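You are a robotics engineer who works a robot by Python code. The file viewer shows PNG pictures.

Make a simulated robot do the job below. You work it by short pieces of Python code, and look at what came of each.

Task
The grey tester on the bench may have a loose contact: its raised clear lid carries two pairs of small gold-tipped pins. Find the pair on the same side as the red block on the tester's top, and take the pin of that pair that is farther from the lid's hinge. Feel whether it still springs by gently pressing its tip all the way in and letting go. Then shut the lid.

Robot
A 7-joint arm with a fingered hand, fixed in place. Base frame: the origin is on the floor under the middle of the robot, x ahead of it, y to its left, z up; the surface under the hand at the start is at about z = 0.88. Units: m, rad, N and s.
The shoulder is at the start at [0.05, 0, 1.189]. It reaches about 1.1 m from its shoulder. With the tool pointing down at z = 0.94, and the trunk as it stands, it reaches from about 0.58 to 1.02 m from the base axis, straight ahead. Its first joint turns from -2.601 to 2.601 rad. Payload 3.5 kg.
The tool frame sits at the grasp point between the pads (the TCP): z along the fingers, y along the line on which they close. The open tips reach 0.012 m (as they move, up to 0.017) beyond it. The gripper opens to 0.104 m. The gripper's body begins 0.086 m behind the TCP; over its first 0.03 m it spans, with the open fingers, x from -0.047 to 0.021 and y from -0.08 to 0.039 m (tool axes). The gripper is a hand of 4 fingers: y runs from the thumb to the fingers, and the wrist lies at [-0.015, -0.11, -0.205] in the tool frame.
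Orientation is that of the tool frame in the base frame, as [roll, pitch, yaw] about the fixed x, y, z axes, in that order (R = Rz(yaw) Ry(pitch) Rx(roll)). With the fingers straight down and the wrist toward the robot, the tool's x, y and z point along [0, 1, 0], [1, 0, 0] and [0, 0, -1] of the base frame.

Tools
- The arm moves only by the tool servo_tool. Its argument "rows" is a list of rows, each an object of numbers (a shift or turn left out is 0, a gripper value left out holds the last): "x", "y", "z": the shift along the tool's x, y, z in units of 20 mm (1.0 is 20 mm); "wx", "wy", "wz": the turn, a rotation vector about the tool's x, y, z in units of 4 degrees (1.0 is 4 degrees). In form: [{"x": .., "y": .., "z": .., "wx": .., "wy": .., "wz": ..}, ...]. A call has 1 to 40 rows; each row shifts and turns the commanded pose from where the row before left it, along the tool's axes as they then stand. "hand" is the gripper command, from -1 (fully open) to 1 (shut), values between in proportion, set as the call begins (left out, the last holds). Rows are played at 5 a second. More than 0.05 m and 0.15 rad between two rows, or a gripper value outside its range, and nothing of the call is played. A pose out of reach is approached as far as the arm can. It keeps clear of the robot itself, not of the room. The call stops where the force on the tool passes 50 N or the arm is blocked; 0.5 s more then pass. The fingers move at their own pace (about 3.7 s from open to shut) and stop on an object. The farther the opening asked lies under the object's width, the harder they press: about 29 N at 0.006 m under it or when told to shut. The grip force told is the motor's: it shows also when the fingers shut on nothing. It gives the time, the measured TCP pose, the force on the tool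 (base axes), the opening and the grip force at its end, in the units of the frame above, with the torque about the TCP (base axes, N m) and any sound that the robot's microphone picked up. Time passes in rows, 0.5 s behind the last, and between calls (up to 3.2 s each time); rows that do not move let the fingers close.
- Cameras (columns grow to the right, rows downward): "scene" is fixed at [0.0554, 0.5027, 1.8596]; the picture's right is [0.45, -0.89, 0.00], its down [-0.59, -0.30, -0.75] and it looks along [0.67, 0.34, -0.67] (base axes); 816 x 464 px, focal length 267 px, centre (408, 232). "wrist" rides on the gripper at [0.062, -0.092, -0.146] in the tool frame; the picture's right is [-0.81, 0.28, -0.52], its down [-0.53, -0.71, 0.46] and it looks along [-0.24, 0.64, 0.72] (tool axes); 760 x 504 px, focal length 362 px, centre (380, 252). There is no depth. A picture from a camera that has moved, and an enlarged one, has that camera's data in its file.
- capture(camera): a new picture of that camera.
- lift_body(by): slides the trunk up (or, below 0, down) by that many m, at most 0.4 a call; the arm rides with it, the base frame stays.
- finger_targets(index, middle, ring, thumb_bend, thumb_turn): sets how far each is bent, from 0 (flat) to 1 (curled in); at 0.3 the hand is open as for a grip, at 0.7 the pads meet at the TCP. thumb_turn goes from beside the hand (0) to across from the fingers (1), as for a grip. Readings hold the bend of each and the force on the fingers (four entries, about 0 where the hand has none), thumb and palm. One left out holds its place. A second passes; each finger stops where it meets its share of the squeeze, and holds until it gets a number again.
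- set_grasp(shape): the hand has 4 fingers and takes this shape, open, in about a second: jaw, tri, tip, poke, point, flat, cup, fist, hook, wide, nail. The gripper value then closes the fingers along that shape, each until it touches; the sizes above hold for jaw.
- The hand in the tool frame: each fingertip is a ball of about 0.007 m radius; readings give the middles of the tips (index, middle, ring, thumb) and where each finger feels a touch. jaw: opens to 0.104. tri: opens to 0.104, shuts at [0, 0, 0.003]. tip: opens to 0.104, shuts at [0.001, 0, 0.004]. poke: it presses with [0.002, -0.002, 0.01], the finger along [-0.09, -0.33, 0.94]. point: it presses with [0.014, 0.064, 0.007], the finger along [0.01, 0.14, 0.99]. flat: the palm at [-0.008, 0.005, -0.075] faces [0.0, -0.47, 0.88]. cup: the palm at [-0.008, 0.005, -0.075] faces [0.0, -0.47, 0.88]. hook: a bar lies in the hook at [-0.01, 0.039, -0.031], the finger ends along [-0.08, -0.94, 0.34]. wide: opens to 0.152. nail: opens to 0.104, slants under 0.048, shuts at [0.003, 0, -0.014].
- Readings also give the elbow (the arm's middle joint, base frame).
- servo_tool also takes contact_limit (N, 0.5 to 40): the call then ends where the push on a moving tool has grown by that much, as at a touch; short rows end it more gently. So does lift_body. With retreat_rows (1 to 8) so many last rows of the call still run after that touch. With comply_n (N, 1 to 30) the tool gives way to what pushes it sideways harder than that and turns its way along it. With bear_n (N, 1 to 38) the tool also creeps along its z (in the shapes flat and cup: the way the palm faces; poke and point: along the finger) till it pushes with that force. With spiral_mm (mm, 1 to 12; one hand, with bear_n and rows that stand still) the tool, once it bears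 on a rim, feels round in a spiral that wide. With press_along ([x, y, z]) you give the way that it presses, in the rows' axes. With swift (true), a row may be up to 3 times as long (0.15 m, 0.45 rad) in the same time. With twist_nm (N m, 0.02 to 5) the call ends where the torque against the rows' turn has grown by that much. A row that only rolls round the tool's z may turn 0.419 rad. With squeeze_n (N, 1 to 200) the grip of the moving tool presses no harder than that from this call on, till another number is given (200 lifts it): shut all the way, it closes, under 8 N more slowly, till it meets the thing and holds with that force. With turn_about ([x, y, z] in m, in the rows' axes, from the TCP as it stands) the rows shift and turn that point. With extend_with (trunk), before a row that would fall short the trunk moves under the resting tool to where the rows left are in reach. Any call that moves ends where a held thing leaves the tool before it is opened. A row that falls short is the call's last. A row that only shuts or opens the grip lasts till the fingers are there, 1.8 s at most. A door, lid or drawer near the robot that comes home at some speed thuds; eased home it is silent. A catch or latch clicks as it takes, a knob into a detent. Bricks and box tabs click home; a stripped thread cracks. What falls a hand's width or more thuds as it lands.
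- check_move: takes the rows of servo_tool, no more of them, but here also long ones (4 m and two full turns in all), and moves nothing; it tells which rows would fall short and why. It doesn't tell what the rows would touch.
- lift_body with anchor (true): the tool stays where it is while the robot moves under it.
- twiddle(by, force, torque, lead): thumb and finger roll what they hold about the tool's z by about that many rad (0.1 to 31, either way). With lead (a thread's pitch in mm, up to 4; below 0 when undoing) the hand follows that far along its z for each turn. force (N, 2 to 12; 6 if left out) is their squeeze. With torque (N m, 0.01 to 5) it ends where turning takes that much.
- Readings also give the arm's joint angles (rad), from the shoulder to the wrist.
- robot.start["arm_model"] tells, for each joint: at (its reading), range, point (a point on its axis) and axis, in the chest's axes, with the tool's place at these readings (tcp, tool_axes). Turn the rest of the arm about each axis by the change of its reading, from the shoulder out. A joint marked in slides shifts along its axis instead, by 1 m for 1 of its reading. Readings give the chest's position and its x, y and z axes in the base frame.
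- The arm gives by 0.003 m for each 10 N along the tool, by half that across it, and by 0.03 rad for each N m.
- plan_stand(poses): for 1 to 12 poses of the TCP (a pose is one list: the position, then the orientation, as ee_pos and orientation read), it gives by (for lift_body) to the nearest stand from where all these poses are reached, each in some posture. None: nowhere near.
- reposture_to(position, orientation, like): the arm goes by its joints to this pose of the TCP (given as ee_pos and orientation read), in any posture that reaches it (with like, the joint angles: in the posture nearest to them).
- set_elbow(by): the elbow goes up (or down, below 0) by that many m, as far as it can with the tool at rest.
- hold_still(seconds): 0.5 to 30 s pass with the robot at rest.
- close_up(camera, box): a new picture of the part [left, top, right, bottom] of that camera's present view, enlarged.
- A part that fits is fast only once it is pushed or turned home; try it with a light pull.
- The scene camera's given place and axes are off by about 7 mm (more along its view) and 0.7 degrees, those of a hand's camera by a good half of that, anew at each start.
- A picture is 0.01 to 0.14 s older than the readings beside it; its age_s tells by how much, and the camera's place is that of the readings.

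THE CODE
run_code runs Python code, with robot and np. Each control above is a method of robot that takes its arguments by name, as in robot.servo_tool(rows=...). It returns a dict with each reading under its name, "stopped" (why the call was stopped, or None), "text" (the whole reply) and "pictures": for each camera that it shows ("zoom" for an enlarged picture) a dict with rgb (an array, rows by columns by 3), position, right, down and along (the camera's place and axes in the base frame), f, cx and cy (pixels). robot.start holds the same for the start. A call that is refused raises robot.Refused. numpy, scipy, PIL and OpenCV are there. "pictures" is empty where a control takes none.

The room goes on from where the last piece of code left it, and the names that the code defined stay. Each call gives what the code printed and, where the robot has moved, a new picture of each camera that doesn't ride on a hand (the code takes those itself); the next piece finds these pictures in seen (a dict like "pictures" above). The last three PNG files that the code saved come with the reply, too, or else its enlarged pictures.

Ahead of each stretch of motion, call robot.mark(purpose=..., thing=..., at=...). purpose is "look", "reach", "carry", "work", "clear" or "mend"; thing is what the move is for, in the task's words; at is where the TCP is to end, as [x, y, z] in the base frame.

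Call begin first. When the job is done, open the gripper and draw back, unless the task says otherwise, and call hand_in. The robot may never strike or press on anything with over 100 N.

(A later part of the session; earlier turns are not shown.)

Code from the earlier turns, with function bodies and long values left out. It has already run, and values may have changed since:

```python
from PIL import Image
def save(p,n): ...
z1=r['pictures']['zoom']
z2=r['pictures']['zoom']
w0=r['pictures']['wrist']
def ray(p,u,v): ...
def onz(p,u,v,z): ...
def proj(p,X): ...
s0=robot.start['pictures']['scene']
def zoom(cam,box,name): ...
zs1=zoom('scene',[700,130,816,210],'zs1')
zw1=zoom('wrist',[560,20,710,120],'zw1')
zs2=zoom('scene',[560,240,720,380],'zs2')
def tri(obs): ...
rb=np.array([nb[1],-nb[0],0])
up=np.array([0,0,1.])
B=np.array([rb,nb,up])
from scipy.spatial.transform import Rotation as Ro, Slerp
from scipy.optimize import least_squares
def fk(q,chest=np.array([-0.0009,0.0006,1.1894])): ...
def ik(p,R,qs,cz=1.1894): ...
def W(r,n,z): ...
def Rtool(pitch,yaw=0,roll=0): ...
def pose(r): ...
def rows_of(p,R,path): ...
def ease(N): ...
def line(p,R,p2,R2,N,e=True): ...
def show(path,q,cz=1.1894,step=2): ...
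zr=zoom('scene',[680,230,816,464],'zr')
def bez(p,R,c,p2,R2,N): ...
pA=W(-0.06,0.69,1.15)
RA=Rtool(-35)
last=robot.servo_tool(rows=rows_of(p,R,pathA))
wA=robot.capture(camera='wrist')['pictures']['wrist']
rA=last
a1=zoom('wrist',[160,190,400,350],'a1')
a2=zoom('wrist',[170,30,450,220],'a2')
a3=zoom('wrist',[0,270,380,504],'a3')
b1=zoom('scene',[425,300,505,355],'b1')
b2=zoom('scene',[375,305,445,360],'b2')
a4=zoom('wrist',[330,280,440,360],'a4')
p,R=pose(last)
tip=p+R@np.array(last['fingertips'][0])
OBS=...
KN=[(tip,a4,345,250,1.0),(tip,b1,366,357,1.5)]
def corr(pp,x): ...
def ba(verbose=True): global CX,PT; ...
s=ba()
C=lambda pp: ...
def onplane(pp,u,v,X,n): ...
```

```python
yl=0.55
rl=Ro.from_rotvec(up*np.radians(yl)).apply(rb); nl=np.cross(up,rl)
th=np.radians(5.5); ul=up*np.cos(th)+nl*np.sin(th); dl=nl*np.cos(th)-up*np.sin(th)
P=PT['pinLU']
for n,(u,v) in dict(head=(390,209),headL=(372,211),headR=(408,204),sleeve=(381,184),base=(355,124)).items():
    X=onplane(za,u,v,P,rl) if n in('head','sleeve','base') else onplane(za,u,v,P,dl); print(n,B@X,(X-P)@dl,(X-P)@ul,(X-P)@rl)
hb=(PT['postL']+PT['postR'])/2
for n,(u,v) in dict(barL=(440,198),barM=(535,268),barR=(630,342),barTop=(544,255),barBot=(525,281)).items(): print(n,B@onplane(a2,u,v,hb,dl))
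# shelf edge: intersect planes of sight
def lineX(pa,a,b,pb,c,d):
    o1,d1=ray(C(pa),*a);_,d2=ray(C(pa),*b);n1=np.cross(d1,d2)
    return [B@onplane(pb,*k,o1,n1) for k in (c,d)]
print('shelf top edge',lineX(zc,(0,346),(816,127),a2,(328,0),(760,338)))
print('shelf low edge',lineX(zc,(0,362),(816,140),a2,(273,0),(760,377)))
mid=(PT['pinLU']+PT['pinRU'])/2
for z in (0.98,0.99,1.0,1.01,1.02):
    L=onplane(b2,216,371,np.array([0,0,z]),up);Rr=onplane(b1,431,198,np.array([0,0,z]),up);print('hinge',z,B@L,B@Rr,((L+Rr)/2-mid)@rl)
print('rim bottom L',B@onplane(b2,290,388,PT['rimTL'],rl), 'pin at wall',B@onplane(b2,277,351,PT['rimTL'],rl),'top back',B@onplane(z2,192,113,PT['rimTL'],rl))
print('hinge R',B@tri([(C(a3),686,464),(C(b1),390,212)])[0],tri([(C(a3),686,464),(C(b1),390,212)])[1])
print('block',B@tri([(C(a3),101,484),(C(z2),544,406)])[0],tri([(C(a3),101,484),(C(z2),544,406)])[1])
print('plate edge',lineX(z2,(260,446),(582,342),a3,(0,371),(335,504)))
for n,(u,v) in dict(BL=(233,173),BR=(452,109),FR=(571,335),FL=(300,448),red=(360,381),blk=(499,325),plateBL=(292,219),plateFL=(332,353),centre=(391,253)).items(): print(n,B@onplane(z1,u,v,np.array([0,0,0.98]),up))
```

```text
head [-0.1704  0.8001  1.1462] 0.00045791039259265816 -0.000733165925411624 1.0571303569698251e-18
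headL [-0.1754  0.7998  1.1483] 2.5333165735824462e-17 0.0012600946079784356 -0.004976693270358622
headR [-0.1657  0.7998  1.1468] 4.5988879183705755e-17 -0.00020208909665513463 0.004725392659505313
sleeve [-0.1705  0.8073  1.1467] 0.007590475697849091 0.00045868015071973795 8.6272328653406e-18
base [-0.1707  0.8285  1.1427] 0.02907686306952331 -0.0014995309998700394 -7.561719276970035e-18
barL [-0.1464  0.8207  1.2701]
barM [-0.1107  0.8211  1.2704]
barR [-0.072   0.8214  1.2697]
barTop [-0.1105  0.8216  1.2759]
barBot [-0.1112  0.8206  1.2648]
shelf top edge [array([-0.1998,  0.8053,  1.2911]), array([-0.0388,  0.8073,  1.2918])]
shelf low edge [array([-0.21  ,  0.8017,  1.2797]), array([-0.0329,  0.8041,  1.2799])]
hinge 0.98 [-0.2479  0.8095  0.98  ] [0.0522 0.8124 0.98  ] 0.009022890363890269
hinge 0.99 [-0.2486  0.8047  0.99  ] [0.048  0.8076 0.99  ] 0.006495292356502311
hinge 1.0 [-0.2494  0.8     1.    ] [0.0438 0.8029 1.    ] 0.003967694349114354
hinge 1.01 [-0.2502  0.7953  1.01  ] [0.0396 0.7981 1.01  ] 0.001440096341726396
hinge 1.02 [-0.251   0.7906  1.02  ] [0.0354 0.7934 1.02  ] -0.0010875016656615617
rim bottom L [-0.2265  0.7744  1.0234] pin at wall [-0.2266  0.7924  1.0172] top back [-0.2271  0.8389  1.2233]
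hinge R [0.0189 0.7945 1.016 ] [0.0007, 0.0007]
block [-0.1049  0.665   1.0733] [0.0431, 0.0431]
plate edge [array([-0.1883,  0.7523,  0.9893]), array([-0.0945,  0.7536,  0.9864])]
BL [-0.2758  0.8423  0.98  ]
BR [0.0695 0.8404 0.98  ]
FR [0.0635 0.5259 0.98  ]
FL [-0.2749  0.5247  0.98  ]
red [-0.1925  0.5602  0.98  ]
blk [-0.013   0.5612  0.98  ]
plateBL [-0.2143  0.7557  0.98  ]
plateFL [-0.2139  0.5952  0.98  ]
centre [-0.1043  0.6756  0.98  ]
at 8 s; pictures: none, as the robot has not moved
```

```python
tipT=np.array([0.002,-0.0004,0.0031])
RP=Rtool(-14,yaw=0.5)
pB=PT['pinLU']-dl*(0.007+0.025)-RP@tipT
cmd=(pA,RA)
p,R=pose(last)
pathB=bez(*cmd,W(-0.15,0.71,1.15),pB,RP,12)
show(pathB,np.array(last['joint angles']),step=4)
c=robot.check_move(rows=rows_of(*cmd,pathB)); print(c['text'])
if 'every row' in c['text']:
    robot.mark(purpose='reach',thing='upper pin of the pair on the red block side',at=pB.tolist())
    last=robot.servo_tool(rows=rows_of(*cmd,pathB)); print(last['text']); cmd=(pB,RP); rB=last
    p,R=pose(last); print('err',B@(p-pB),np.degrees(Ro.from_matrix(R@RP.T).as_rotvec()))
    wB=robot.capture(camera='wrist')['pictures']['wrist']; wB['cam']='w'; save(wB,'wB.png')
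    c1=zoom('wrist',[290,290,430,400],'c1');c1['cam']='w'
    c2=zoom('scene',[385,300,455,355],'c2');c2['cam']='s'
    tipB=p+R@np.array(last['fingertips'][0])
    for pp in (c1,c2): print([proj(C(pp),X) for X in (PT['pinLU'],PT['pinLL'],tipB)])
```

```text
0 tcp [-0.0635  0.6908  1.15  ] wrist [-0.0485  0.4596  1.1758] q [-0.97  1.54  0.02  0.02 -1.94 -0.21  1.94]
4 tcp [-0.1175  0.71    1.1502] wrist [-0.1018  0.4774  1.1456] q [-1.08  1.47  0.03  0.03 -2.31 -0.4   2.3 ]
8 tcp [-0.1607  0.7487  1.1509] wrist [-0.144   0.5204  1.1067] q [-1.13  1.41  0.06  0.06 -2.55 -0.61  2.52]
11 tcp [-0.1681  0.765   1.1512] wrist [-0.1511  0.5396  1.0941] q [-1.13  1.39  0.07  0.07 -2.62 -0.67  2.58]
every row is in reach
fingertips at the last pose, as now bent (base frame): [[0.427, 0.661, 1.15], [0.4, 0.618, 1.159], [0.406, 0.601, 1.157], [0.394, 0.633, 1.158]]
time: 10.7
ee_pos: [0.4266, 0.6568, 1.1504]
orientation: [1.816, 0.004, 2.354]
ft_force: [0.6, -0.2, -0.5]
moment: [0.03, -0.04, 0.0]
width: 0.0
finger_force: 0.0
shape: poke
bend: [0.71, 0.93, 0.95, 1.0, 1.0]
finger forces: [0.1, 0.1, 0.0, 0.0, 0.1, 0.0]
fingertips: [[0.002, -0.0004, 0.0031], [-0.0086, -0.0036, -0.0474], [-0.0251, -0.0071, -0.0559], [0.0056, -0.0033, -0.0413]]
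joint angles: [-1.133, 1.395, 0.073, 0.073, -2.613, -0.668, 2.569]
elbow: [0.2374, 0.3979, 1.1115]
joints allow a turn about the tool's z of: [1.745, -0.175]
trunk travel left (down, up): [-0.674, 0.036]
chest position: [-0.0008, 0.0011, 1.1894]
chest axes: [[1.0, 0.0, 0.0008], [0.0, 1.0, -0.0012], [-0.0008, 0.0012, 1.0]]
err [ 0.0013  0.0002 -0.0008] [-0.1967 -0.1274 -0.3258]
[array([355.0477, 170.7625]), array([285.142 , 328.4111]), array([483.0799, 132.9107])]
[array([332.0218, 151.7681]), array([332.4826, 188.2855]), array([365.6496, 226.4151])]
at 11 s; pictures: scene, wB.png, c1.png, c2.png
```

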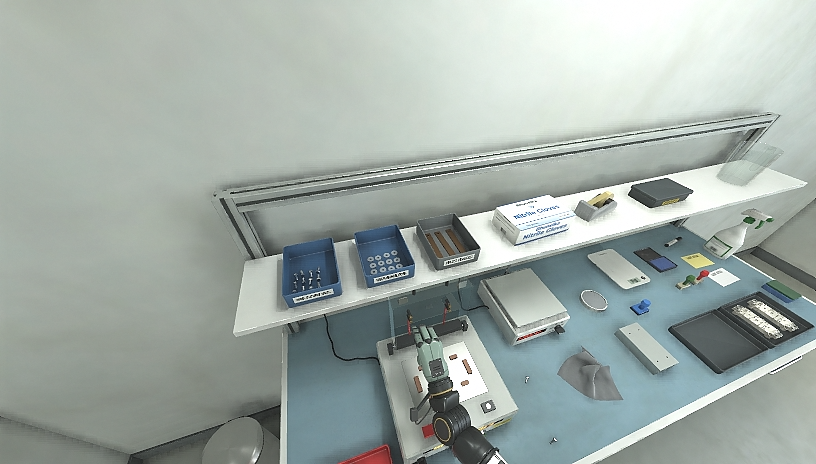

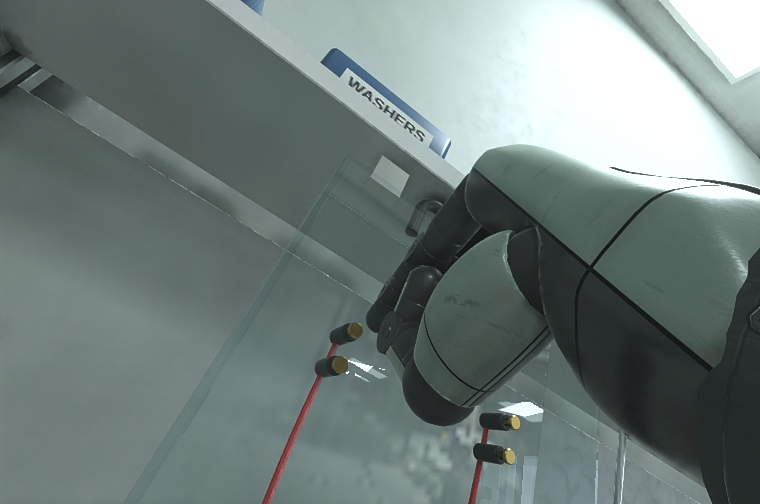

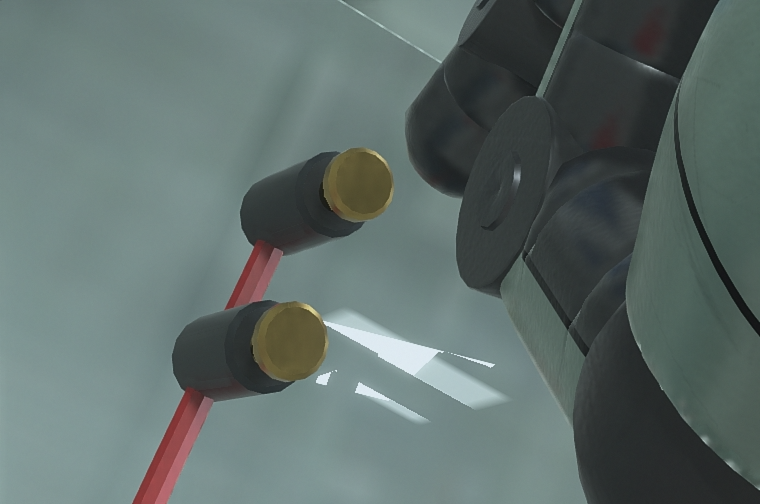

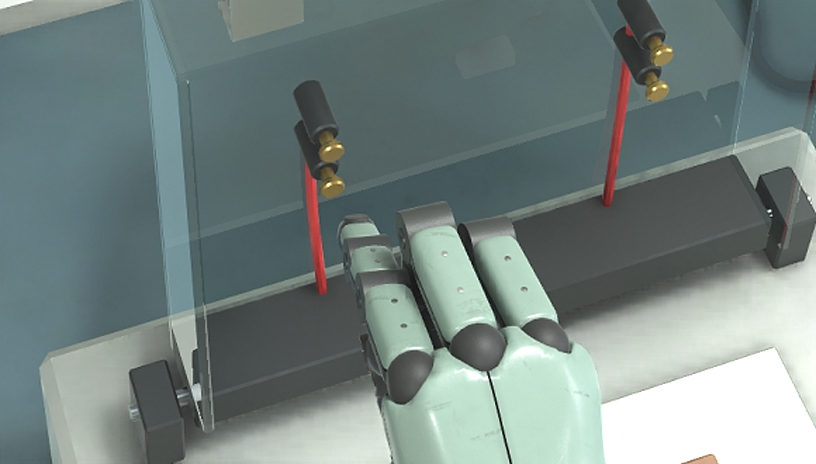

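```python
c3=zoom('wrist',[310,130,470,250],'c3');c3['cam']='w'
c4=zoom('wrist',[440,395,560,480],'c4');c4['cam']='w'
c5=zoom('scene',[396,305,446,345],'c5');c5['cam']='s'
```

```text
at 11 s; pictures: c3.png, c4.png, c5.png
```

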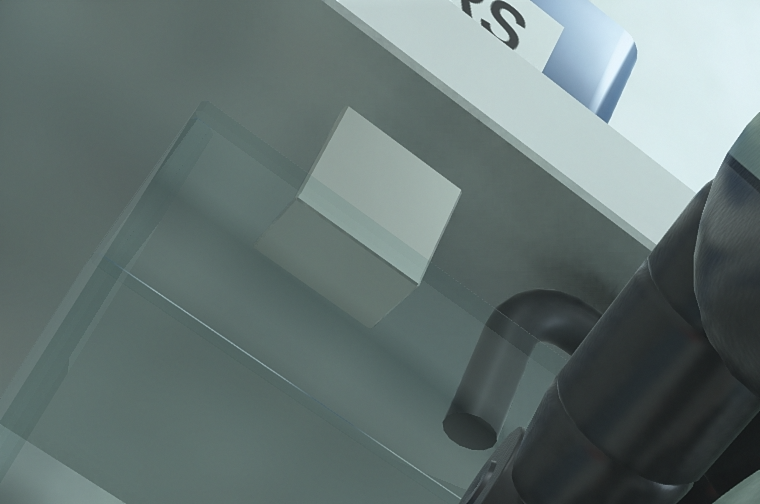

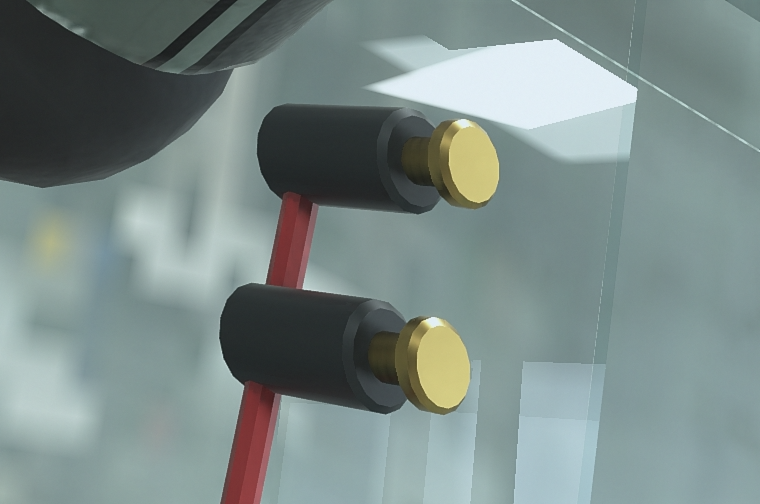

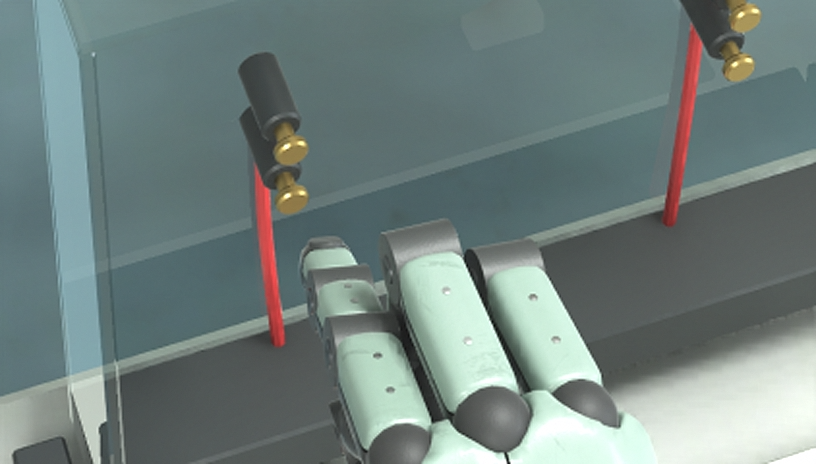

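```python
OBS['pinLU']+=[(c1,362,184)];OBS['pinLL']+=[(c1,294,341)];OBS['pinRU']+=[(c4,473,164)];OBS['pinRL']+=[(c4,443,367)]
OBS['tabTL']+=[(c3,349,107)];OBS['tabTR']+=[(c3,462,190)];OBS['tabBL']+=[(c3,298,196)];OBS['tabBR']+=[(c3,418,285)];OBS['postL']+=[(c3,470,431)];OBS['rimTL']+=[(c3,203,101)]
KN=[(tip,a4,346,248,0.6),(tip,b1,366,355,1.0),(tipB,c1,470,132,0.6),(tipB,c5,327,265,0.3)]
s=ba()
print(s.fun.round(1))
P=PT['pinLU'];d=P-tipB;print('pin from tip: along',d@dl,'up',d@ul,'right',d@rl)
PR=PT['pinRU']
for n,(u,v) in dict(face=(473,164),back=(455,163),sleeve=(414,161),base=(290,151)).items():
    X=onplane(c4,u,v,PR,rl);print(n,(X-PR)@dl,(X-PR)@ul)
print('shelf low',lineX(zc,(0,362),(816,140),c3,(322,0),(654,251)),lineX(zc,(0,362),(816,140),a2,(273,0),(760,377)))
```

```text
cam [-0.0043  0.0019  0.0063 -0.0088  0.0051  0.0045  0.0006 -0.0078  0.0095
  0.0063  0.0102 -0.0049] maxres 3.887995489122668 rms 0.5776576062146686
pinLU [-0.1668  0.8018  1.147 ] [0.0009 0.0008 0.0006]
pinLL [-0.1669  0.7996  1.1264] [0.001  0.0008 0.0006]
pinRU [-0.0405  0.8022  1.1467] [0.0012 0.0008 0.0008]
pinRL [-0.0407  0.8     1.1259] [0.0012 0.0008 0.0008]
wireL [-0.164   0.8134  1.0252] [0.0014 0.0018 0.0014]
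wireR [-0.0436  0.8129  1.0254] [0.0017 0.0012 0.0017]
postL [-0.1535  0.8207  1.2347] [0.0011 0.0008 0.0008]
postR [-0.0538  0.8204  1.2351] [0.0012 0.0009 0.001 ]
tabTL [-0.2027  0.8006  1.2596] [0.0009 0.0007 0.0007]
tabTR [-0.1793  0.8008  1.2597] [0.0009 0.0007 0.0007]
tabBL [-0.2028  0.798   1.2373] [0.0009 0.0007 0.0006]
tabBR [-0.1794  0.7985  1.2372] [0.0009 0.0007 0.0007]
rimTL [-0.2228  0.7918  1.2367] [0.0009 0.0008 0.0007]
shelfc [1.5923 0.8103 1.2901] [0.0162 0.0105 0.0073]
h1 [0.6393 0.6168 0.9219] [0.0028 0.0015 0.0042]
h2 [0.6836 0.6162 0.925 ] [0.0033 0.0019 0.005 ]
h3 [0.6399 0.5106 0.9202] [0.0026 0.0018 0.0046]
h4 [0.6859 0.5102 0.9219] [0.0029 0.0023 0.0052]
sb [0.97   0.8078 0.8973] [0.0086 0.0042 0.0078]
dish [0.6505 0.7828 0.8991] [0.0033 0.0015 0.0037]
[-1.4  0.6  1.6 -1.5  0.9  0.7  0.1 -1.6  1.1  0.6  1.  -0.5 -0.1 -0.2
  0.4 -0.1 -0.1  0.1  0.  -0.4  0.3 -0.  -0.1  0.2  0.5  0.1 -0.3  0.3
 -0.2  0.   0.3  0.  -0.1  0.2 -0.2 -0.  -0.3 -0.1  0.8 -0.5 -0.1 -0.
  0.1 -0.  -0.7  0.6  0.1 -0.5  0.4 -0.5  0.1  0.  -0.2  0.   0.   0.5
  0.4 -0.1 -0.2 -0.7 -0.2  0.2 -0.1 -0.1  0.2 -0.1 -0.1  0.  -0.5 -0.
  0.3  0.1 -0.2  0.4 -0.3 -0.2  0.3 -0.3  0.4  0.1 -0.9  0.5  0.  -0.
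 -0.1 -0.1  0.2  0.2 -0.1 -0.2  0.   0.2  0.2  0.7 -0.2 -0.8 -0.  -0.
  0.   0.  -0.  -0.   0.   0.  -0.   0.2  0.1 -0.2 -0.  -0.4 -0.   0.3
 -3.9  0.3 -0.3 -0.3  1.5 -0.1  0.4  0.2]
pin from tip: along 0.03368441946593941 up 0.0010038189072561225 right 0.0023607002724680853
face -9.020296976424897e-05 5.301929861342504e-06
back 0.002463966540380599 -4.889235393809836e-06
sleeve 0.008445529379690475 -5.922711152222799e-05
base 0.028231750741057653 0.00022382033228397817
shelf low [array([-0.2145,  0.8054,  1.2784]), array([-0.141 ,  0.8059,  1.2786])] [array([-0.2062,  0.8053,  1.2787]), array([-0.0302,  0.8066,  1.2791])]
at 11 s; pictures: none, as the robot has not moved
```

```python
p0,R0=pose(robot.start)
Mc=lambda pp:np.array([pp['right'],pp['down'],pp['along']]).T
Rtc=R0.T@Mc(w0); ptc=R0.T@(w0['position']-p0); print(ptc)
def toolof(pp):
    R=Ro.from_matrix(Mc(pp)@Rtc.T).as_matrix(); return pp['position']-R@ptc,R
for pp,rr in ((wA,rA),(a4,rA),(wB,rB),(c1,rB),(c4,rB)):
    a,b=toolof(pp);c,d=pose(rr);print(B@(a-c),np.degrees(Ro.from_matrix(b@d.T).as_rotvec()))
r=robot.capture(camera='wrist');print(r.keys(),r['text'])
a,b=toolof(a4);tip=a+b@tipT
a,b=toolof(c1);tipB1=a+b@tipT
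a,b=toolof(c4);tipB=a+b@tipT
KN=[(tip,a4,346,248,0.6),(tip,b1,366,355,1.0),(tipB1,c1,470,132,0.6),(tipB,c5,327,265,0.3)]
s=ba()
print(s.fun.round(1)[-8:])
P=PT['pinLU'];d=P-tipB;print('pin from tip: along',d@dl,'up',d@ul,'right',d@rl)
```

```text
[ 0.0624 -0.0933 -0.1465]
[0.     0.     0.0033] [-0.0859  0.0076  0.1879]
[0.     0.     0.0033] [-0.0859  0.0076  0.1879]
[-0.001  -0.0001  0.0022] [-0.0726 -0.0487  0.1215]
[-0.001  -0.0001  0.0022] [-0.0726 -0.0487  0.1215]
[-0.001  -0.0001  0.0022] [-0.0726 -0.0487  0.1215]
dict_keys(['stopped', 'text', 'taken', 'pictures']) taken
cam [-0.0034  0.0004  0.0072 -0.0035  0.003   0.0042  0.0006 -0.0067  0.009
  0.0086  0.0085 -0.0078] maxres 1.7922569827321206 rms 0.40572920881262925
pinLU [-0.1676  0.8013  1.1497] [0.0009 0.0006 0.0005]
pinLL [-0.1677  0.7992  1.129 ] [0.0009 0.0007 0.0005]
pinRU [-0.0419  0.802   1.1496] [0.0012 0.0007 0.0007]
pinRL [-0.0421  0.7998  1.1289] [0.0012 0.0007 0.0007]
wireL [-0.1648  0.8131  1.0284] [0.0014 0.0017 0.0013]
wireR [-0.045   0.8129  1.0289] [0.0017 0.0011 0.0015]
postL [-0.1547  0.82    1.2372] [0.001  0.0007 0.0007]
postR [-0.0553  0.8201  1.2377] [0.0012 0.0008 0.0009]
tabTL [-0.2037  0.7998  1.2619] [0.0009 0.0006 0.0007]
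tabTR [-0.1804  0.8001  1.262 ] [0.0009 0.0006 0.0006]
tabBL [-0.2038  0.7973  1.2396] [0.0009 0.0006 0.0006]
tabBR [-0.1805  0.7978  1.2395] [0.0009 0.0006 0.0006]
rimTL [-0.2237  0.7911  1.239 ] [0.0008 0.0007 0.0006]
shelfc [1.5979 0.8178 1.2917] [0.0159 0.0098 0.0063]
h1 [0.6406 0.6207 0.9226] [0.0026 0.0015 0.0042]
h2 [0.6849 0.6202 0.9259] [0.0031 0.0019 0.0049]
h3 [0.6415 0.5145 0.9208] [0.0023 0.0018 0.0046]
h4 [0.6874 0.5142 0.9227] [0.0027 0.0022 0.0052]
sb [0.9697 0.8126 0.8999] [0.0085 0.0041 0.0075]
dish [0.6511 0.7869 0.9003] [0.0031 0.0014 0.0036]
[ 0.  -0.4  0.  -0.5 -0.1  0.5  0.1  0.2]
pin from tip: along 0.033272027537810514 up 0.0014243271213431731 right 0.002473856729790054
at 11 s; pictures: none, as the robot has not moved
```

```python
def go(path,still=0,**kw):
    global last,cmd
    last=robot.servo_tool(rows=rows_of(*cmd,path)+[{'x':0}]*still,**kw); cmd=path[-1]
    p,R=pose(last)
    print('t',last['time'],'stop',last['stopped'],'tcp',B@p,'err',B@(p-cmd[0]),'F',B@np.array(last['ft_force']),'ff',last['finger forces'],'w',last['width'],last['finger_force'])
    return last
def zz(cam,box,name):
    p=zoom(cam,box,name);p['cam']=cam[0];return p
pC=pB+dl*0.0233+ul*0.0013+rl*0.0024
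robot.mark(purpose='reach',thing='upper pin of the pair on the red block side',at=pC.tolist())
go(line(*cmd,pC,RP,6),still=3,contact_limit=4); print(last['text'])
d1=zz('wrist',[310,290,430,380],'d1'); d2=zz('scene',[396,305,446,345],'d2')
a,b=toolof(d1);tipC=a+b@tipT
for pp in (d1,d2): print([proj(C(pp),X) for X in (PT['pinLU'],PT['pinLL'],tipC)])
d=P-tipC;print('pin from tip: along',d@dl,'up',d@ul,'right',d@rl)
```

```text
t 12.7 stop None tcp [-0.1658  0.7897  1.1503] err [0.0001 0.0013 0.    ] F [0.9885 0.288  0.5   ] ff [0.0, 0.1, 0.1, 0.1, 0.0, 0.0] w 0.0 0.1
time: 12.7
ee_pos: [0.4447, 0.6733, 1.1503]
orientation: [1.815, 0.004, 2.355]
ft_force: [0.9, -0.5, 0.5]
mean force: [0.06, -0.35, -0.04]
moment: [0.01, -0.02, -0.02]
width: 0.0
finger_force: 0.1
shape: poke
bend: [0.71, 0.93, 0.95, 1.0, 1.0]
finger forces: [0.0, 0.1, 0.1, 0.1, 0.0, 0.0]
fingertips: [[0.002, -0.0004, 0.0031], [-0.0086, -0.0036, -0.0474], [-0.0251, -0.0071, -0.0559], [0.0056, -0.0033, -0.0413]]
joint angles: [-1.114, 1.4, 0.084, 0.084, -2.634, -0.656, 2.59]
elbow: [0.2513, 0.4106, 1.1085]
joints allow a turn about the tool's z of: [1.745, -0.175]
trunk travel left (down, up): [-0.674, 0.036]
chest position: [-0.0008, 0.0011, 1.1894]
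chest axes: [[1.0, 0.0, 0.0007], [0.0, 1.0, -0.0012], [-0.0007, 0.0012, 1.0]]
[array([390.0976, 177.4499]), array([303.3356, 389.1204]), array([433.8083, 162.9681])]
[array([292.921 , 150.7798]), array([293.7431, 200.9592]), array([303.8829, 183.6587])]
pin from tip: along 0.009577556970442803 up 0.0007908328011153236 right 0.0003866736003081557
at 13 s; pictures: scene, d1.png, d2.png
```

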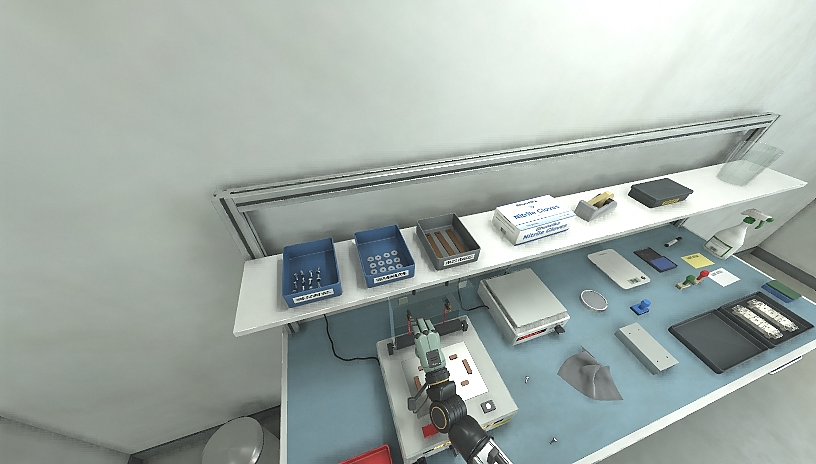

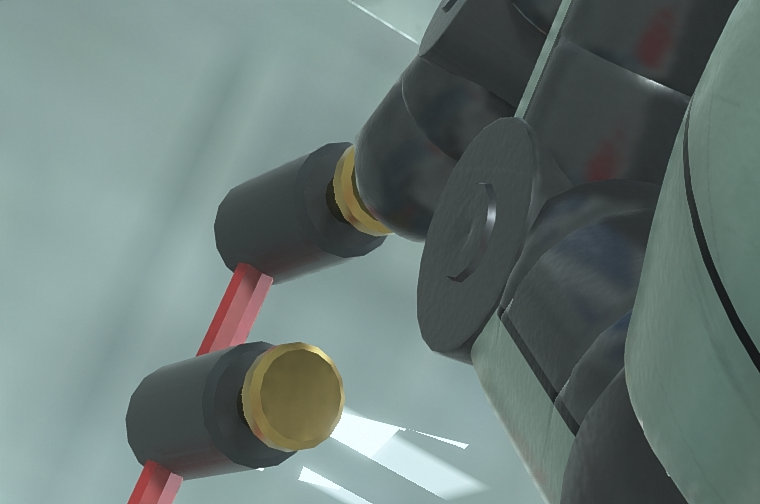

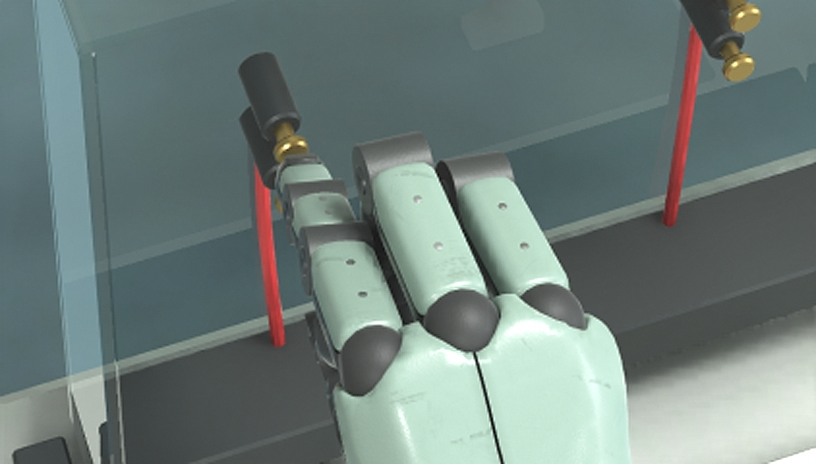

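```python
robot.mark(purpose='work',thing='press the tip of the upper pin all the way in',at=(pC+dl*0.009).tolist())
go(line(*cmd,pC+dl*0.007+ul*0.0004,RP,7,e=False),contact_limit=4.5); print(last['text'])
e1=zz('wrist',[310,290,430,380],'e1'); e2=zz('scene',[396,305,446,345],'e2')
```

```text
t 14.4 stop None tcp [-0.1645  0.7965  1.1492] err [ 0.0014  0.0011 -0.0008] F [-0.348  -1.0625 -1.4   ] ff [1.3, 0.0, 0.0, 0.1, 0.0, 0.1] w 0.0 0.1
time: 14.4
ee_pos: [0.4504, 0.6772, 1.1492]
orientation: [1.816, 0.004, 2.354]
ft_force: [-1.0, -0.5, -1.4]
moment: [0.04, 0.0, -0.02]
width: 0.0
finger_force: 0.1
shape: poke
bend: [0.71, 0.93, 0.95, 1.0, 1.0]
finger forces: [1.3, 0.0, 0.0, 0.1, 0.0, 0.1]
fingertips: [[0.003, -0.0009, 0.0032], [-0.0086, -0.0036, -0.0474], [-0.0251, -0.0071, -0.0559], [0.0058, -0.0042, -0.0413]]
touch: [[0.0047, 0.0026, 0.01], -, -, -]
joint angles: [-1.11, 1.401, 0.086, 0.086, -2.639, -0.653, 2.597]
elbow: [0.2558, 0.4165, 1.1086]
joints allow a turn about the tool's z of: [1.745, -0.175]
trunk travel left (down, up): [-0.674, 0.036]
chest position: [-0.0009, 0.001, 1.1894]
chest axes: [[1.0, 0.0, 0.0008], [0.0, 1.0, -0.0011], [-0.0008, 0.0011, 1.0]]
at 14 s; pictures: scene, e1.png, e2.png
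```

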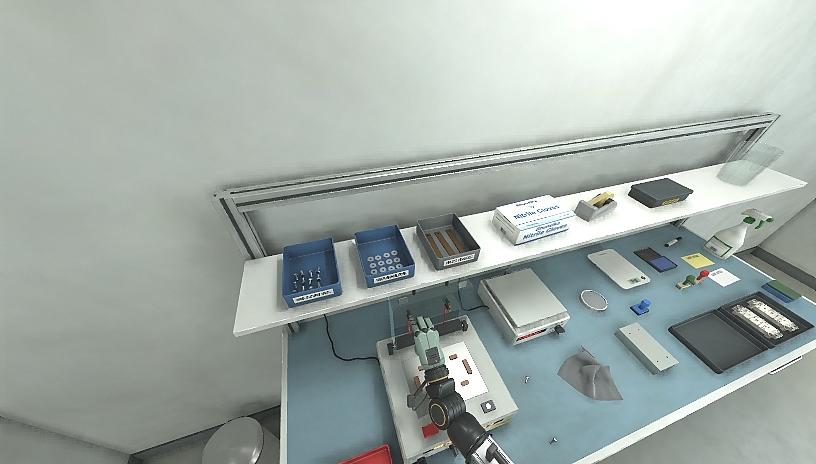

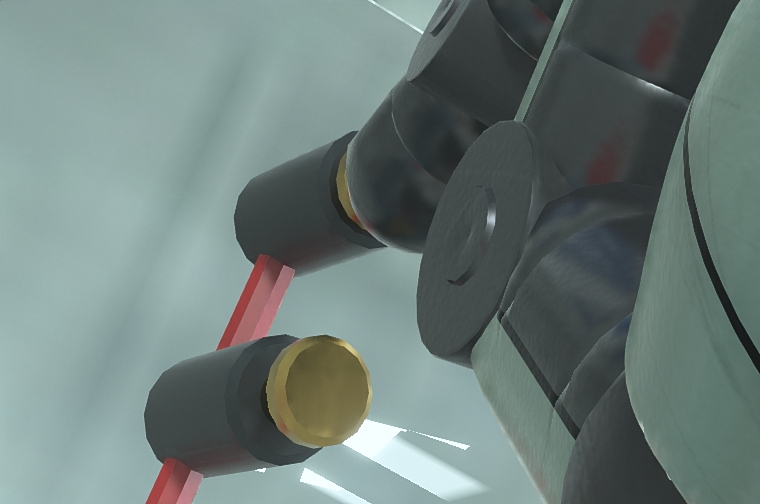

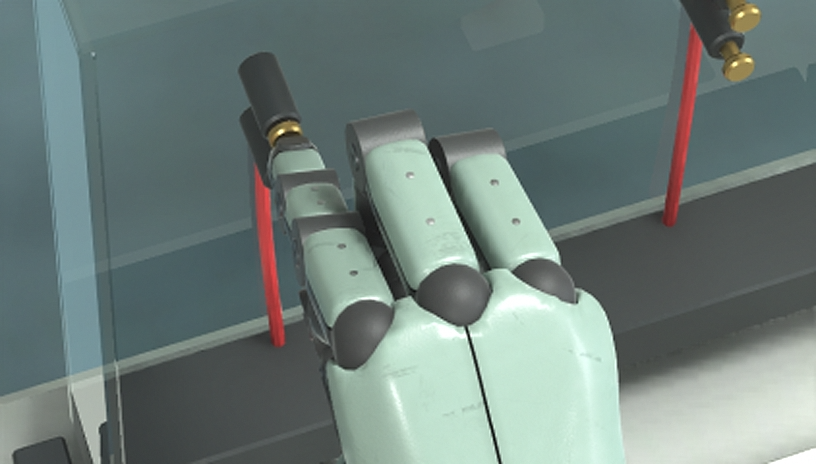

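```python
go(line(*cmd,cmd[0]+dl*0.0024,RP,4,e=False),contact_limit=4); print(last['text'])
f1=zz('wrist',[310,290,430,380],'f1'); f2=zz('scene',[396,305,446,345],'f2')
def strip(ps,name):
    Image.fromarray(np.hstack([p['rgb'][40:200,225:345] for p in ps])).resize((120*len(ps)*3,480),Image.LANCZOS).save(name)
strip([d2,e2,f2],'strip.png')
```

```text
t 15.9 stop None tcp [-0.1658  0.7973  1.15  ] err [ 0.0002 -0.0005  0.0002] F [-0.331  -4.3151 -0.5   ] ff [3.5, 0.0, 0.0, 0.0, 0.1, 0.1] w 0.0 0.0
time: 15.9
ee_pos: [0.4501, 0.6786, 1.15]
orientation: [1.814, 0.004, 2.354]
ft_force: [-3.3, -2.8, -0.5]
moment: [0.0, -0.01, 0.0]
width: 0.0
finger_force: 0.0
shape: poke
bend: [0.71, 0.93, 0.95, 1.0, 1.0]
finger forces: [3.5, 0.0, 0.0, 0.0, 0.1, 0.1]
fingertips: [[0.0023, 0.0023, 0.0034], [-0.0086, -0.0036, -0.0474], [-0.0251, -0.0071, -0.0559], [0.0058, -0.0042, -0.0413]]
touch: [[0.0044, 0.0044, 0.0106], -, -, -]
joint angles: [-1.108, 1.403, 0.087, 0.087, -2.641, -0.651, 2.599]
elbow: [0.2619, 0.4203, 1.1105]
joints allow a turn about the tool's z of: [1.745, -0.175]
trunk travel left (down, up): [-0.674, 0.036]
chest position: [-0.0011, 0.0009, 1.1894]
chest axes: [[1.0, 0.0, 0.0011], [0.0, 1.0, -0.001], [-0.0011, 0.001, 1.0]]
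at 16 s; pictures: scene, f1.png, f2.png, strip.png
```

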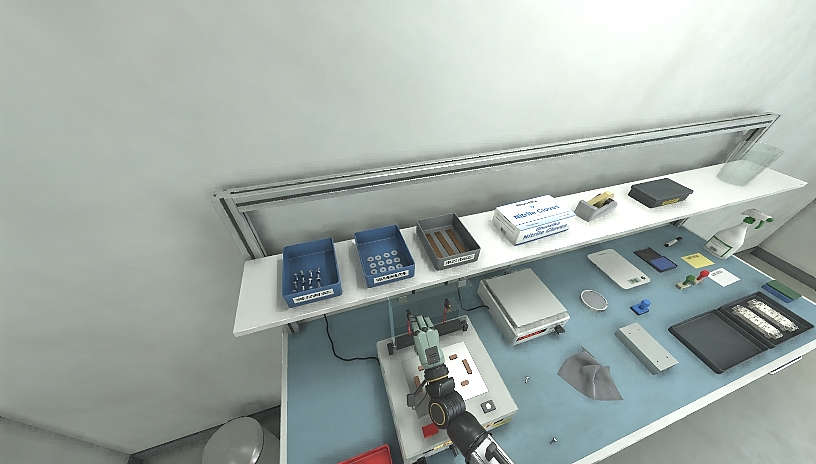

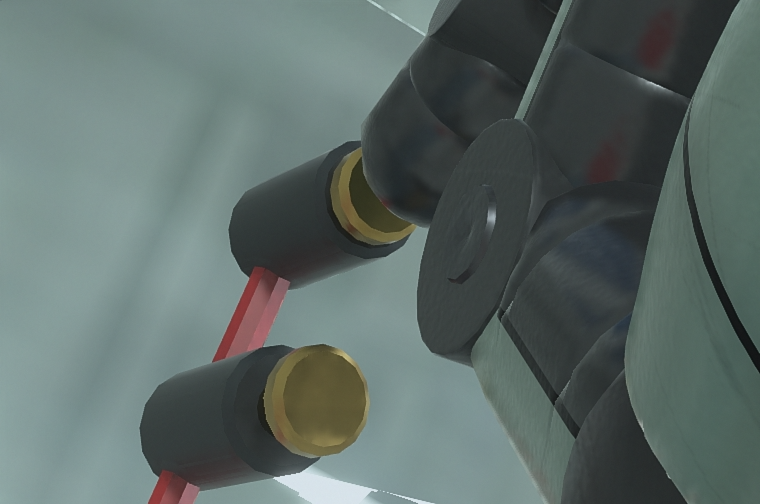

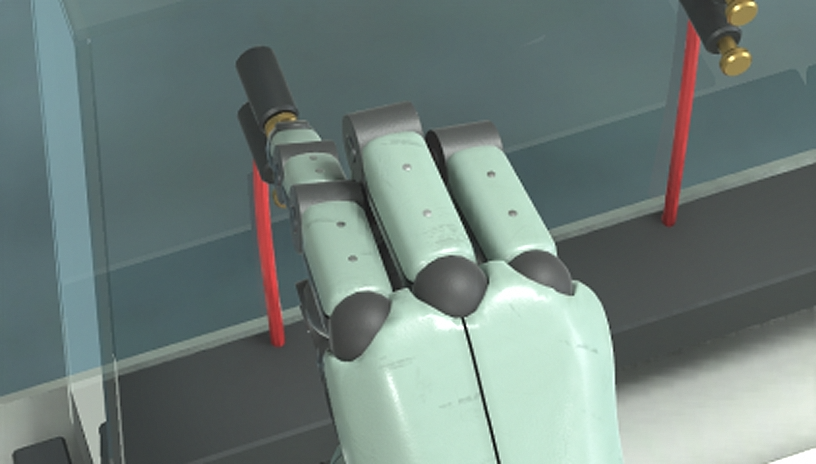

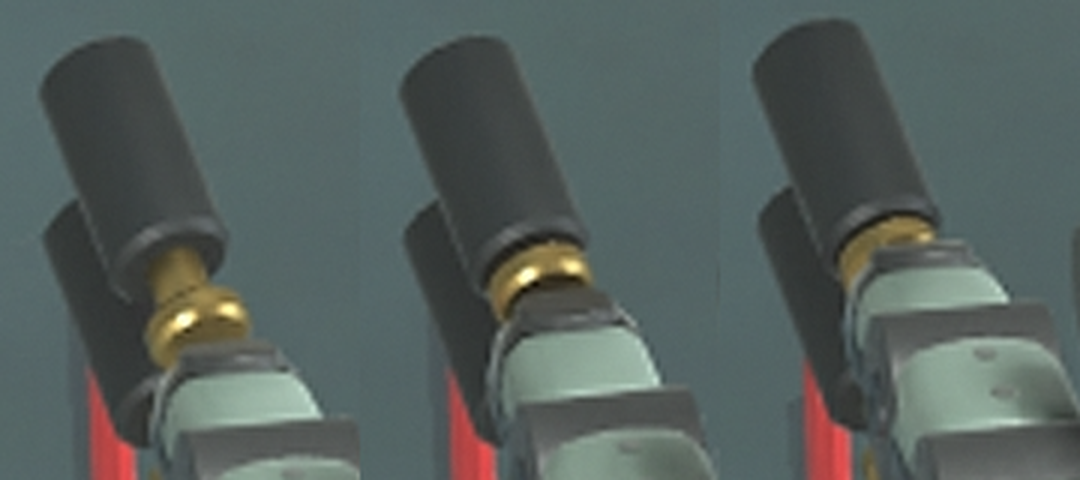

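```python
pD=W(-0.118,0.745,1.241);RD=Rtool(-6,yaw=0)
pr=cmd[0]-dl*0.014
path=[(cmd[0]-dl*k,RP) for k in (0.0015,0.0045,0.009,0.014)]
sl=Slerp([0,1],Ro.from_matrix([RP,RD])); cc=pr-dl*0.04
for k in (0.08,0.18,0.3,0.44,0.58,0.72,0.84,0.93,0.98,1.0):
    path.append(((1-k)**2*pr+2*k*(1-k)*cc+k*k*pD,sl(k*k).as_matrix()))
show(path,np.array(last['joint angles']),step=3)
c=robot.check_move(rows=rows_of(*cmd,path)); print(c['text'])
if 'every row' in c['text']:
    robot.mark(purpose='clear',thing='let go of the pin',at=pD.tolist())
    go(path); print(last['text'])
    wD=robot.capture(camera='wrist')['pictures']['wrist']; wD['cam']='w'; save(wD,'wD.png')
    g2=zz('scene',[396,305,446,345],'g2'); g1=zz('wrist',[220,170,440,350],'g1')
```

```text
0 tcp [-0.166   0.7962  1.1499] wrist [-0.149   0.5709  1.0928] q [-1.11  1.4   0.09  0.09 -2.64 -0.65  2.6 ]
3 tcp [-0.1658  0.7838  1.1511] wrist [-0.1489  0.5584  1.094 ] q [-1.12  1.4   0.08  0.08 -2.63 -0.66  2.59]
6 tcp [-0.1614  0.7636  1.1608] wrist [-0.1446  0.5389  1.1008] q [-1.12  1.4   0.07  0.07 -2.63 -0.67  2.59]
9 tcp [-0.1409  0.7476  1.1993] wrist [-0.1249  0.5269  1.126 ] q [-1.09  1.45  0.06  0.06 -2.69 -0.67  2.63]
12 tcp [-0.1199  0.745   1.2376] wrist [-0.1048  0.5291  1.1508] q [-1.06  1.49  0.06  0.06 -2.75 -0.67  2.69]
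13 tcp [-0.118  0.745  1.241] wrist [-0.103   0.5296  1.153 ] q [-1.05  1.5   0.06  0.06 -2.76 -0.67  2.69]
every row is in reach
fingertips at the last pose, as now bent (base frame): [[0.449, 0.612, 1.242], [0.421, 0.569, 1.243], [0.426, 0.551, 1.24], [0.414, 0.583, 1.241]]
t 19.3 stop None tcp [-0.1185  0.746   1.2395] err [-0.0005  0.001  -0.0015] F [0.2095 0.4961 0.    ] ff [0.1, 0.1, 0.0, 0.1, 0.0, 0.0] w 0.0 0.1
time: 19.3
ee_pos: [0.4469, 0.609, 1.2395]
orientation: [1.679, 0.001, 2.349]
ft_force: [0.5, 0.2, 0.0]
moment: [-0.01, 0.05, 0.01]
width: 0.0
finger_force: 0.1
shape: poke
bend: [0.71, 0.93, 0.95, 1.0, 1.0]
finger forces: [0.1, 0.1, 0.0, 0.1, 0.0, 0.0]
fingertips: [[0.002, 0.0004, 0.0021], [-0.0086, -0.0036, -0.0474], [-0.0251, -0.0071, -0.0559], [0.0058, -0.0042, -0.0413]]
joint angles: [-1.049, 1.501, 0.058, 0.058, -2.756, -0.66, 2.691]
elbow: [0.2558, 0.3555, 1.1628]
joints allow a turn about the tool's z of: [1.745, 0.0]
trunk travel left (down, up): [-0.674, 0.036]
chest position: [-0.0007, 0.001, 1.1894]
chest axes: [[1.0, 0.0, 0.0007], [0.0, 1.0, -0.0011], [-0.0007, 0.0011, 1.0]]
at 19 s; pictures: scene, wD.png, g2.png, g1.png
```

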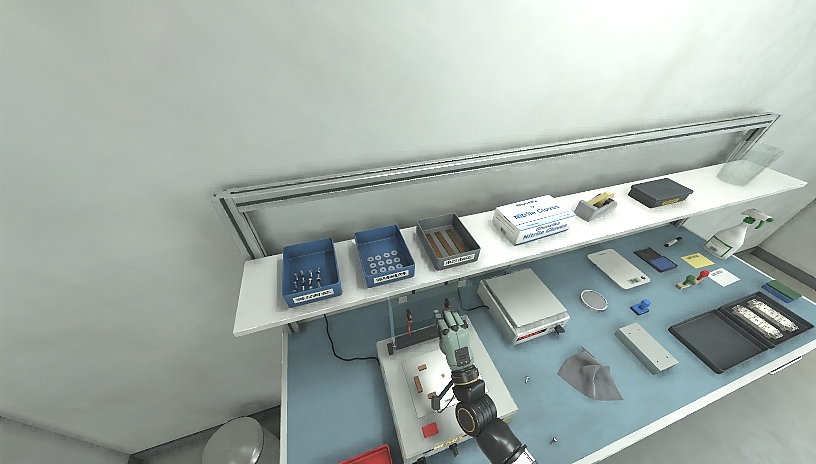

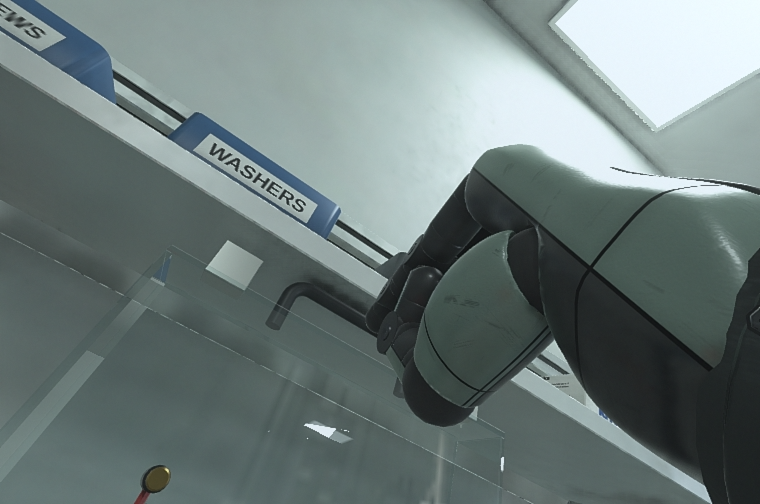

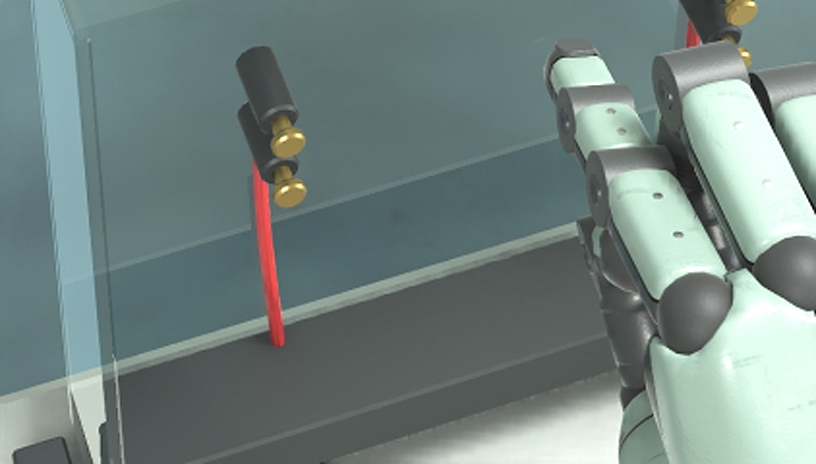

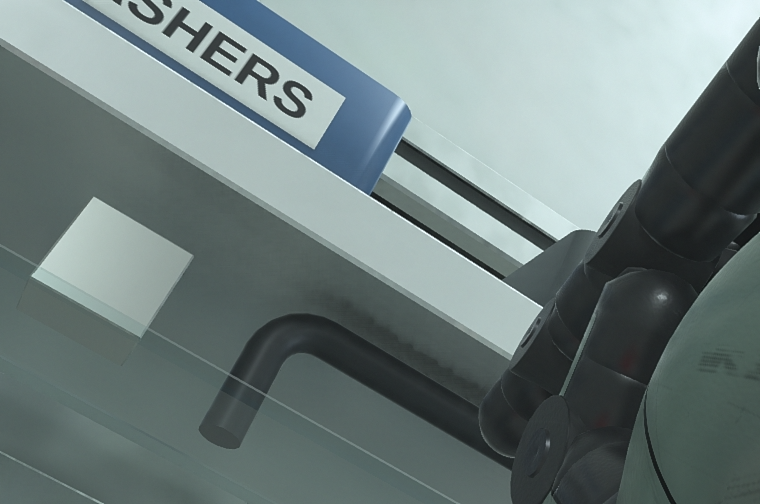

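```python
yl=0.25
rl=Ro.from_rotvec(up*np.radians(yl)).apply(rb); nl=np.cross(up,rl)
HR=tri([(C(a3),686,464),(C(b1),390,212)])[0]; HL=onplane(b2,277,351,PT['rimTL'],rl); print('hinge',B@HR,B@HL)
mid=(PT['postL']+PT['postR'])/2
for z in (1.01,1.02,1.03):
    L=onplane(b2,216,371,np.array([0,0,z]),up);Rr=onplane(b1,431,198,np.array([0,0,z]),up);print('hinge',z,B@L,B@Rr,((L+Rr)/2-mid)@rl)
print('rim bottom',B@onplane(b2,290,388,PT['rimTL'],rl),'rim top',B@PT['rimTL'],'top back',B@onplane(z2,192,113,PT['rimTL'],rl))
print('plate edge',lineX(z2,(260,446),(582,342),a3,(0,371),(335,504)))
H=HR
def rotH(X,deg): return H+Ro.from_rotvec(-rl*np.radians(deg)).apply(X-H)
for dd in (0,0.5,0.8,1.0,1.5):
    print(dd,proj(C(g2),rotH(PT['pinLU'],dd)),[proj(C(g1),rotH(PT[n],dd)).round() for n in ('tabTL','tabTR','tabBL','tabBR','postL')],proj(C(wD),rotH(PT['rimTL'],dd)),proj(C(wD),rotH(PT['pinLU'],dd)))
th=np.radians(5.7); ul=up*np.cos(th)+nl*np.sin(th); dl=nl*np.cos(th)-up*np.sin(th)
bar=onplane(a2,535,268,mid,dl)
for n,X in dict(bar=bar,rim=PT['rimTL'],post=mid,tab=PT['tabBL'],pin=PT['pinLU'],rimb=onplane(b2,290,388,PT['rimTL'],rl),rimin=onplane(a2,116,68,PT['rimTL'],dl)).items(): print(n,B@X,(X-H)@ul,(X-H)@dl)
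g3=zz('wrist',[140,230,300,340],'g3')
```

```text
hinge [0.0192 0.7944 1.0212] [-0.2237  0.7929  1.0218]
hinge 1.01 [-0.2467  0.798   1.01  ] [0.0424 0.8003 1.01  ] 0.002806393655692777
hinge 1.02 [-0.2475  0.7933  1.02  ] [0.0382 0.7956 1.02  ] 0.00028502911015581525
hinge 1.03 [-0.2483  0.7887  1.03  ] [0.034  0.7909 1.03  ] -0.0022363354353811832
rim bottom [-0.2236  0.7749  1.0284] rim top [-0.2237  0.7911  1.239 ] top back [-0.2239  0.8422  1.2232]
plate edge [array([-0.1846,  0.7526,  0.9954]), array([-0.0929,  0.7536,  0.9927])]
0 [292.921  150.7798] [array([ 98., 187.]), array([199., 247.]), array([ 34., 267.]), array([144., 330.]), array([225., 428.])] [170.4769 241.7006] [159.3259 477.4974]
0.5 [291.5049 147.1458] [array([ 96., 191.]), array([197., 250.]), array([ 33., 271.]), array([142., 333.]), array([222., 431.])] [170.3638 243.1536] [159.1884 477.3692]
0.8 [290.6567 144.9801] [array([ 95., 194.]), array([195., 253.]), array([ 32., 273.]), array([141., 335.]), array([221., 433.])] [170.2867 244.0258] [159.0993 477.3051]
1.0 [290.0919 143.5425] [array([ 94., 195.]), array([194., 254.]), array([ 32., 275.]), array([140., 336.]), array([220., 434.])] [170.2316 244.6073] [159.0373 477.2677]
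1.5 [288.6822 139.9703] [array([ 92., 200.]), array([192., 258.]), array([ 31., 278.]), array([138., 339.]), array([217., 437.])] [170.0805 246.0618] [158.8727 477.1926]
bar [-0.1088  0.8235  1.2721] 0.2525988164256262 0.004564547891096699
rim [-0.2237  0.7911  1.239 ] 0.21651932469765206 -0.023918058984371077
post [-0.105   0.8201  1.2375] 0.2178418000702873 0.00456454789109674
tab [-0.2038  0.7973  1.2396] 0.2177376119633344 -0.017877453509839318
pin [-0.1676  0.8013  1.1497] 0.12861463856722527 -0.005128608431080003
rimb [-0.2236  0.7749  1.0284] 0.005412556641044421 -0.019045632361228734
rimin [-0.223   0.7908  1.236 ] 0.2134713636237429 -0.023918058984371052
at 19 s; pictures: g3.png
```

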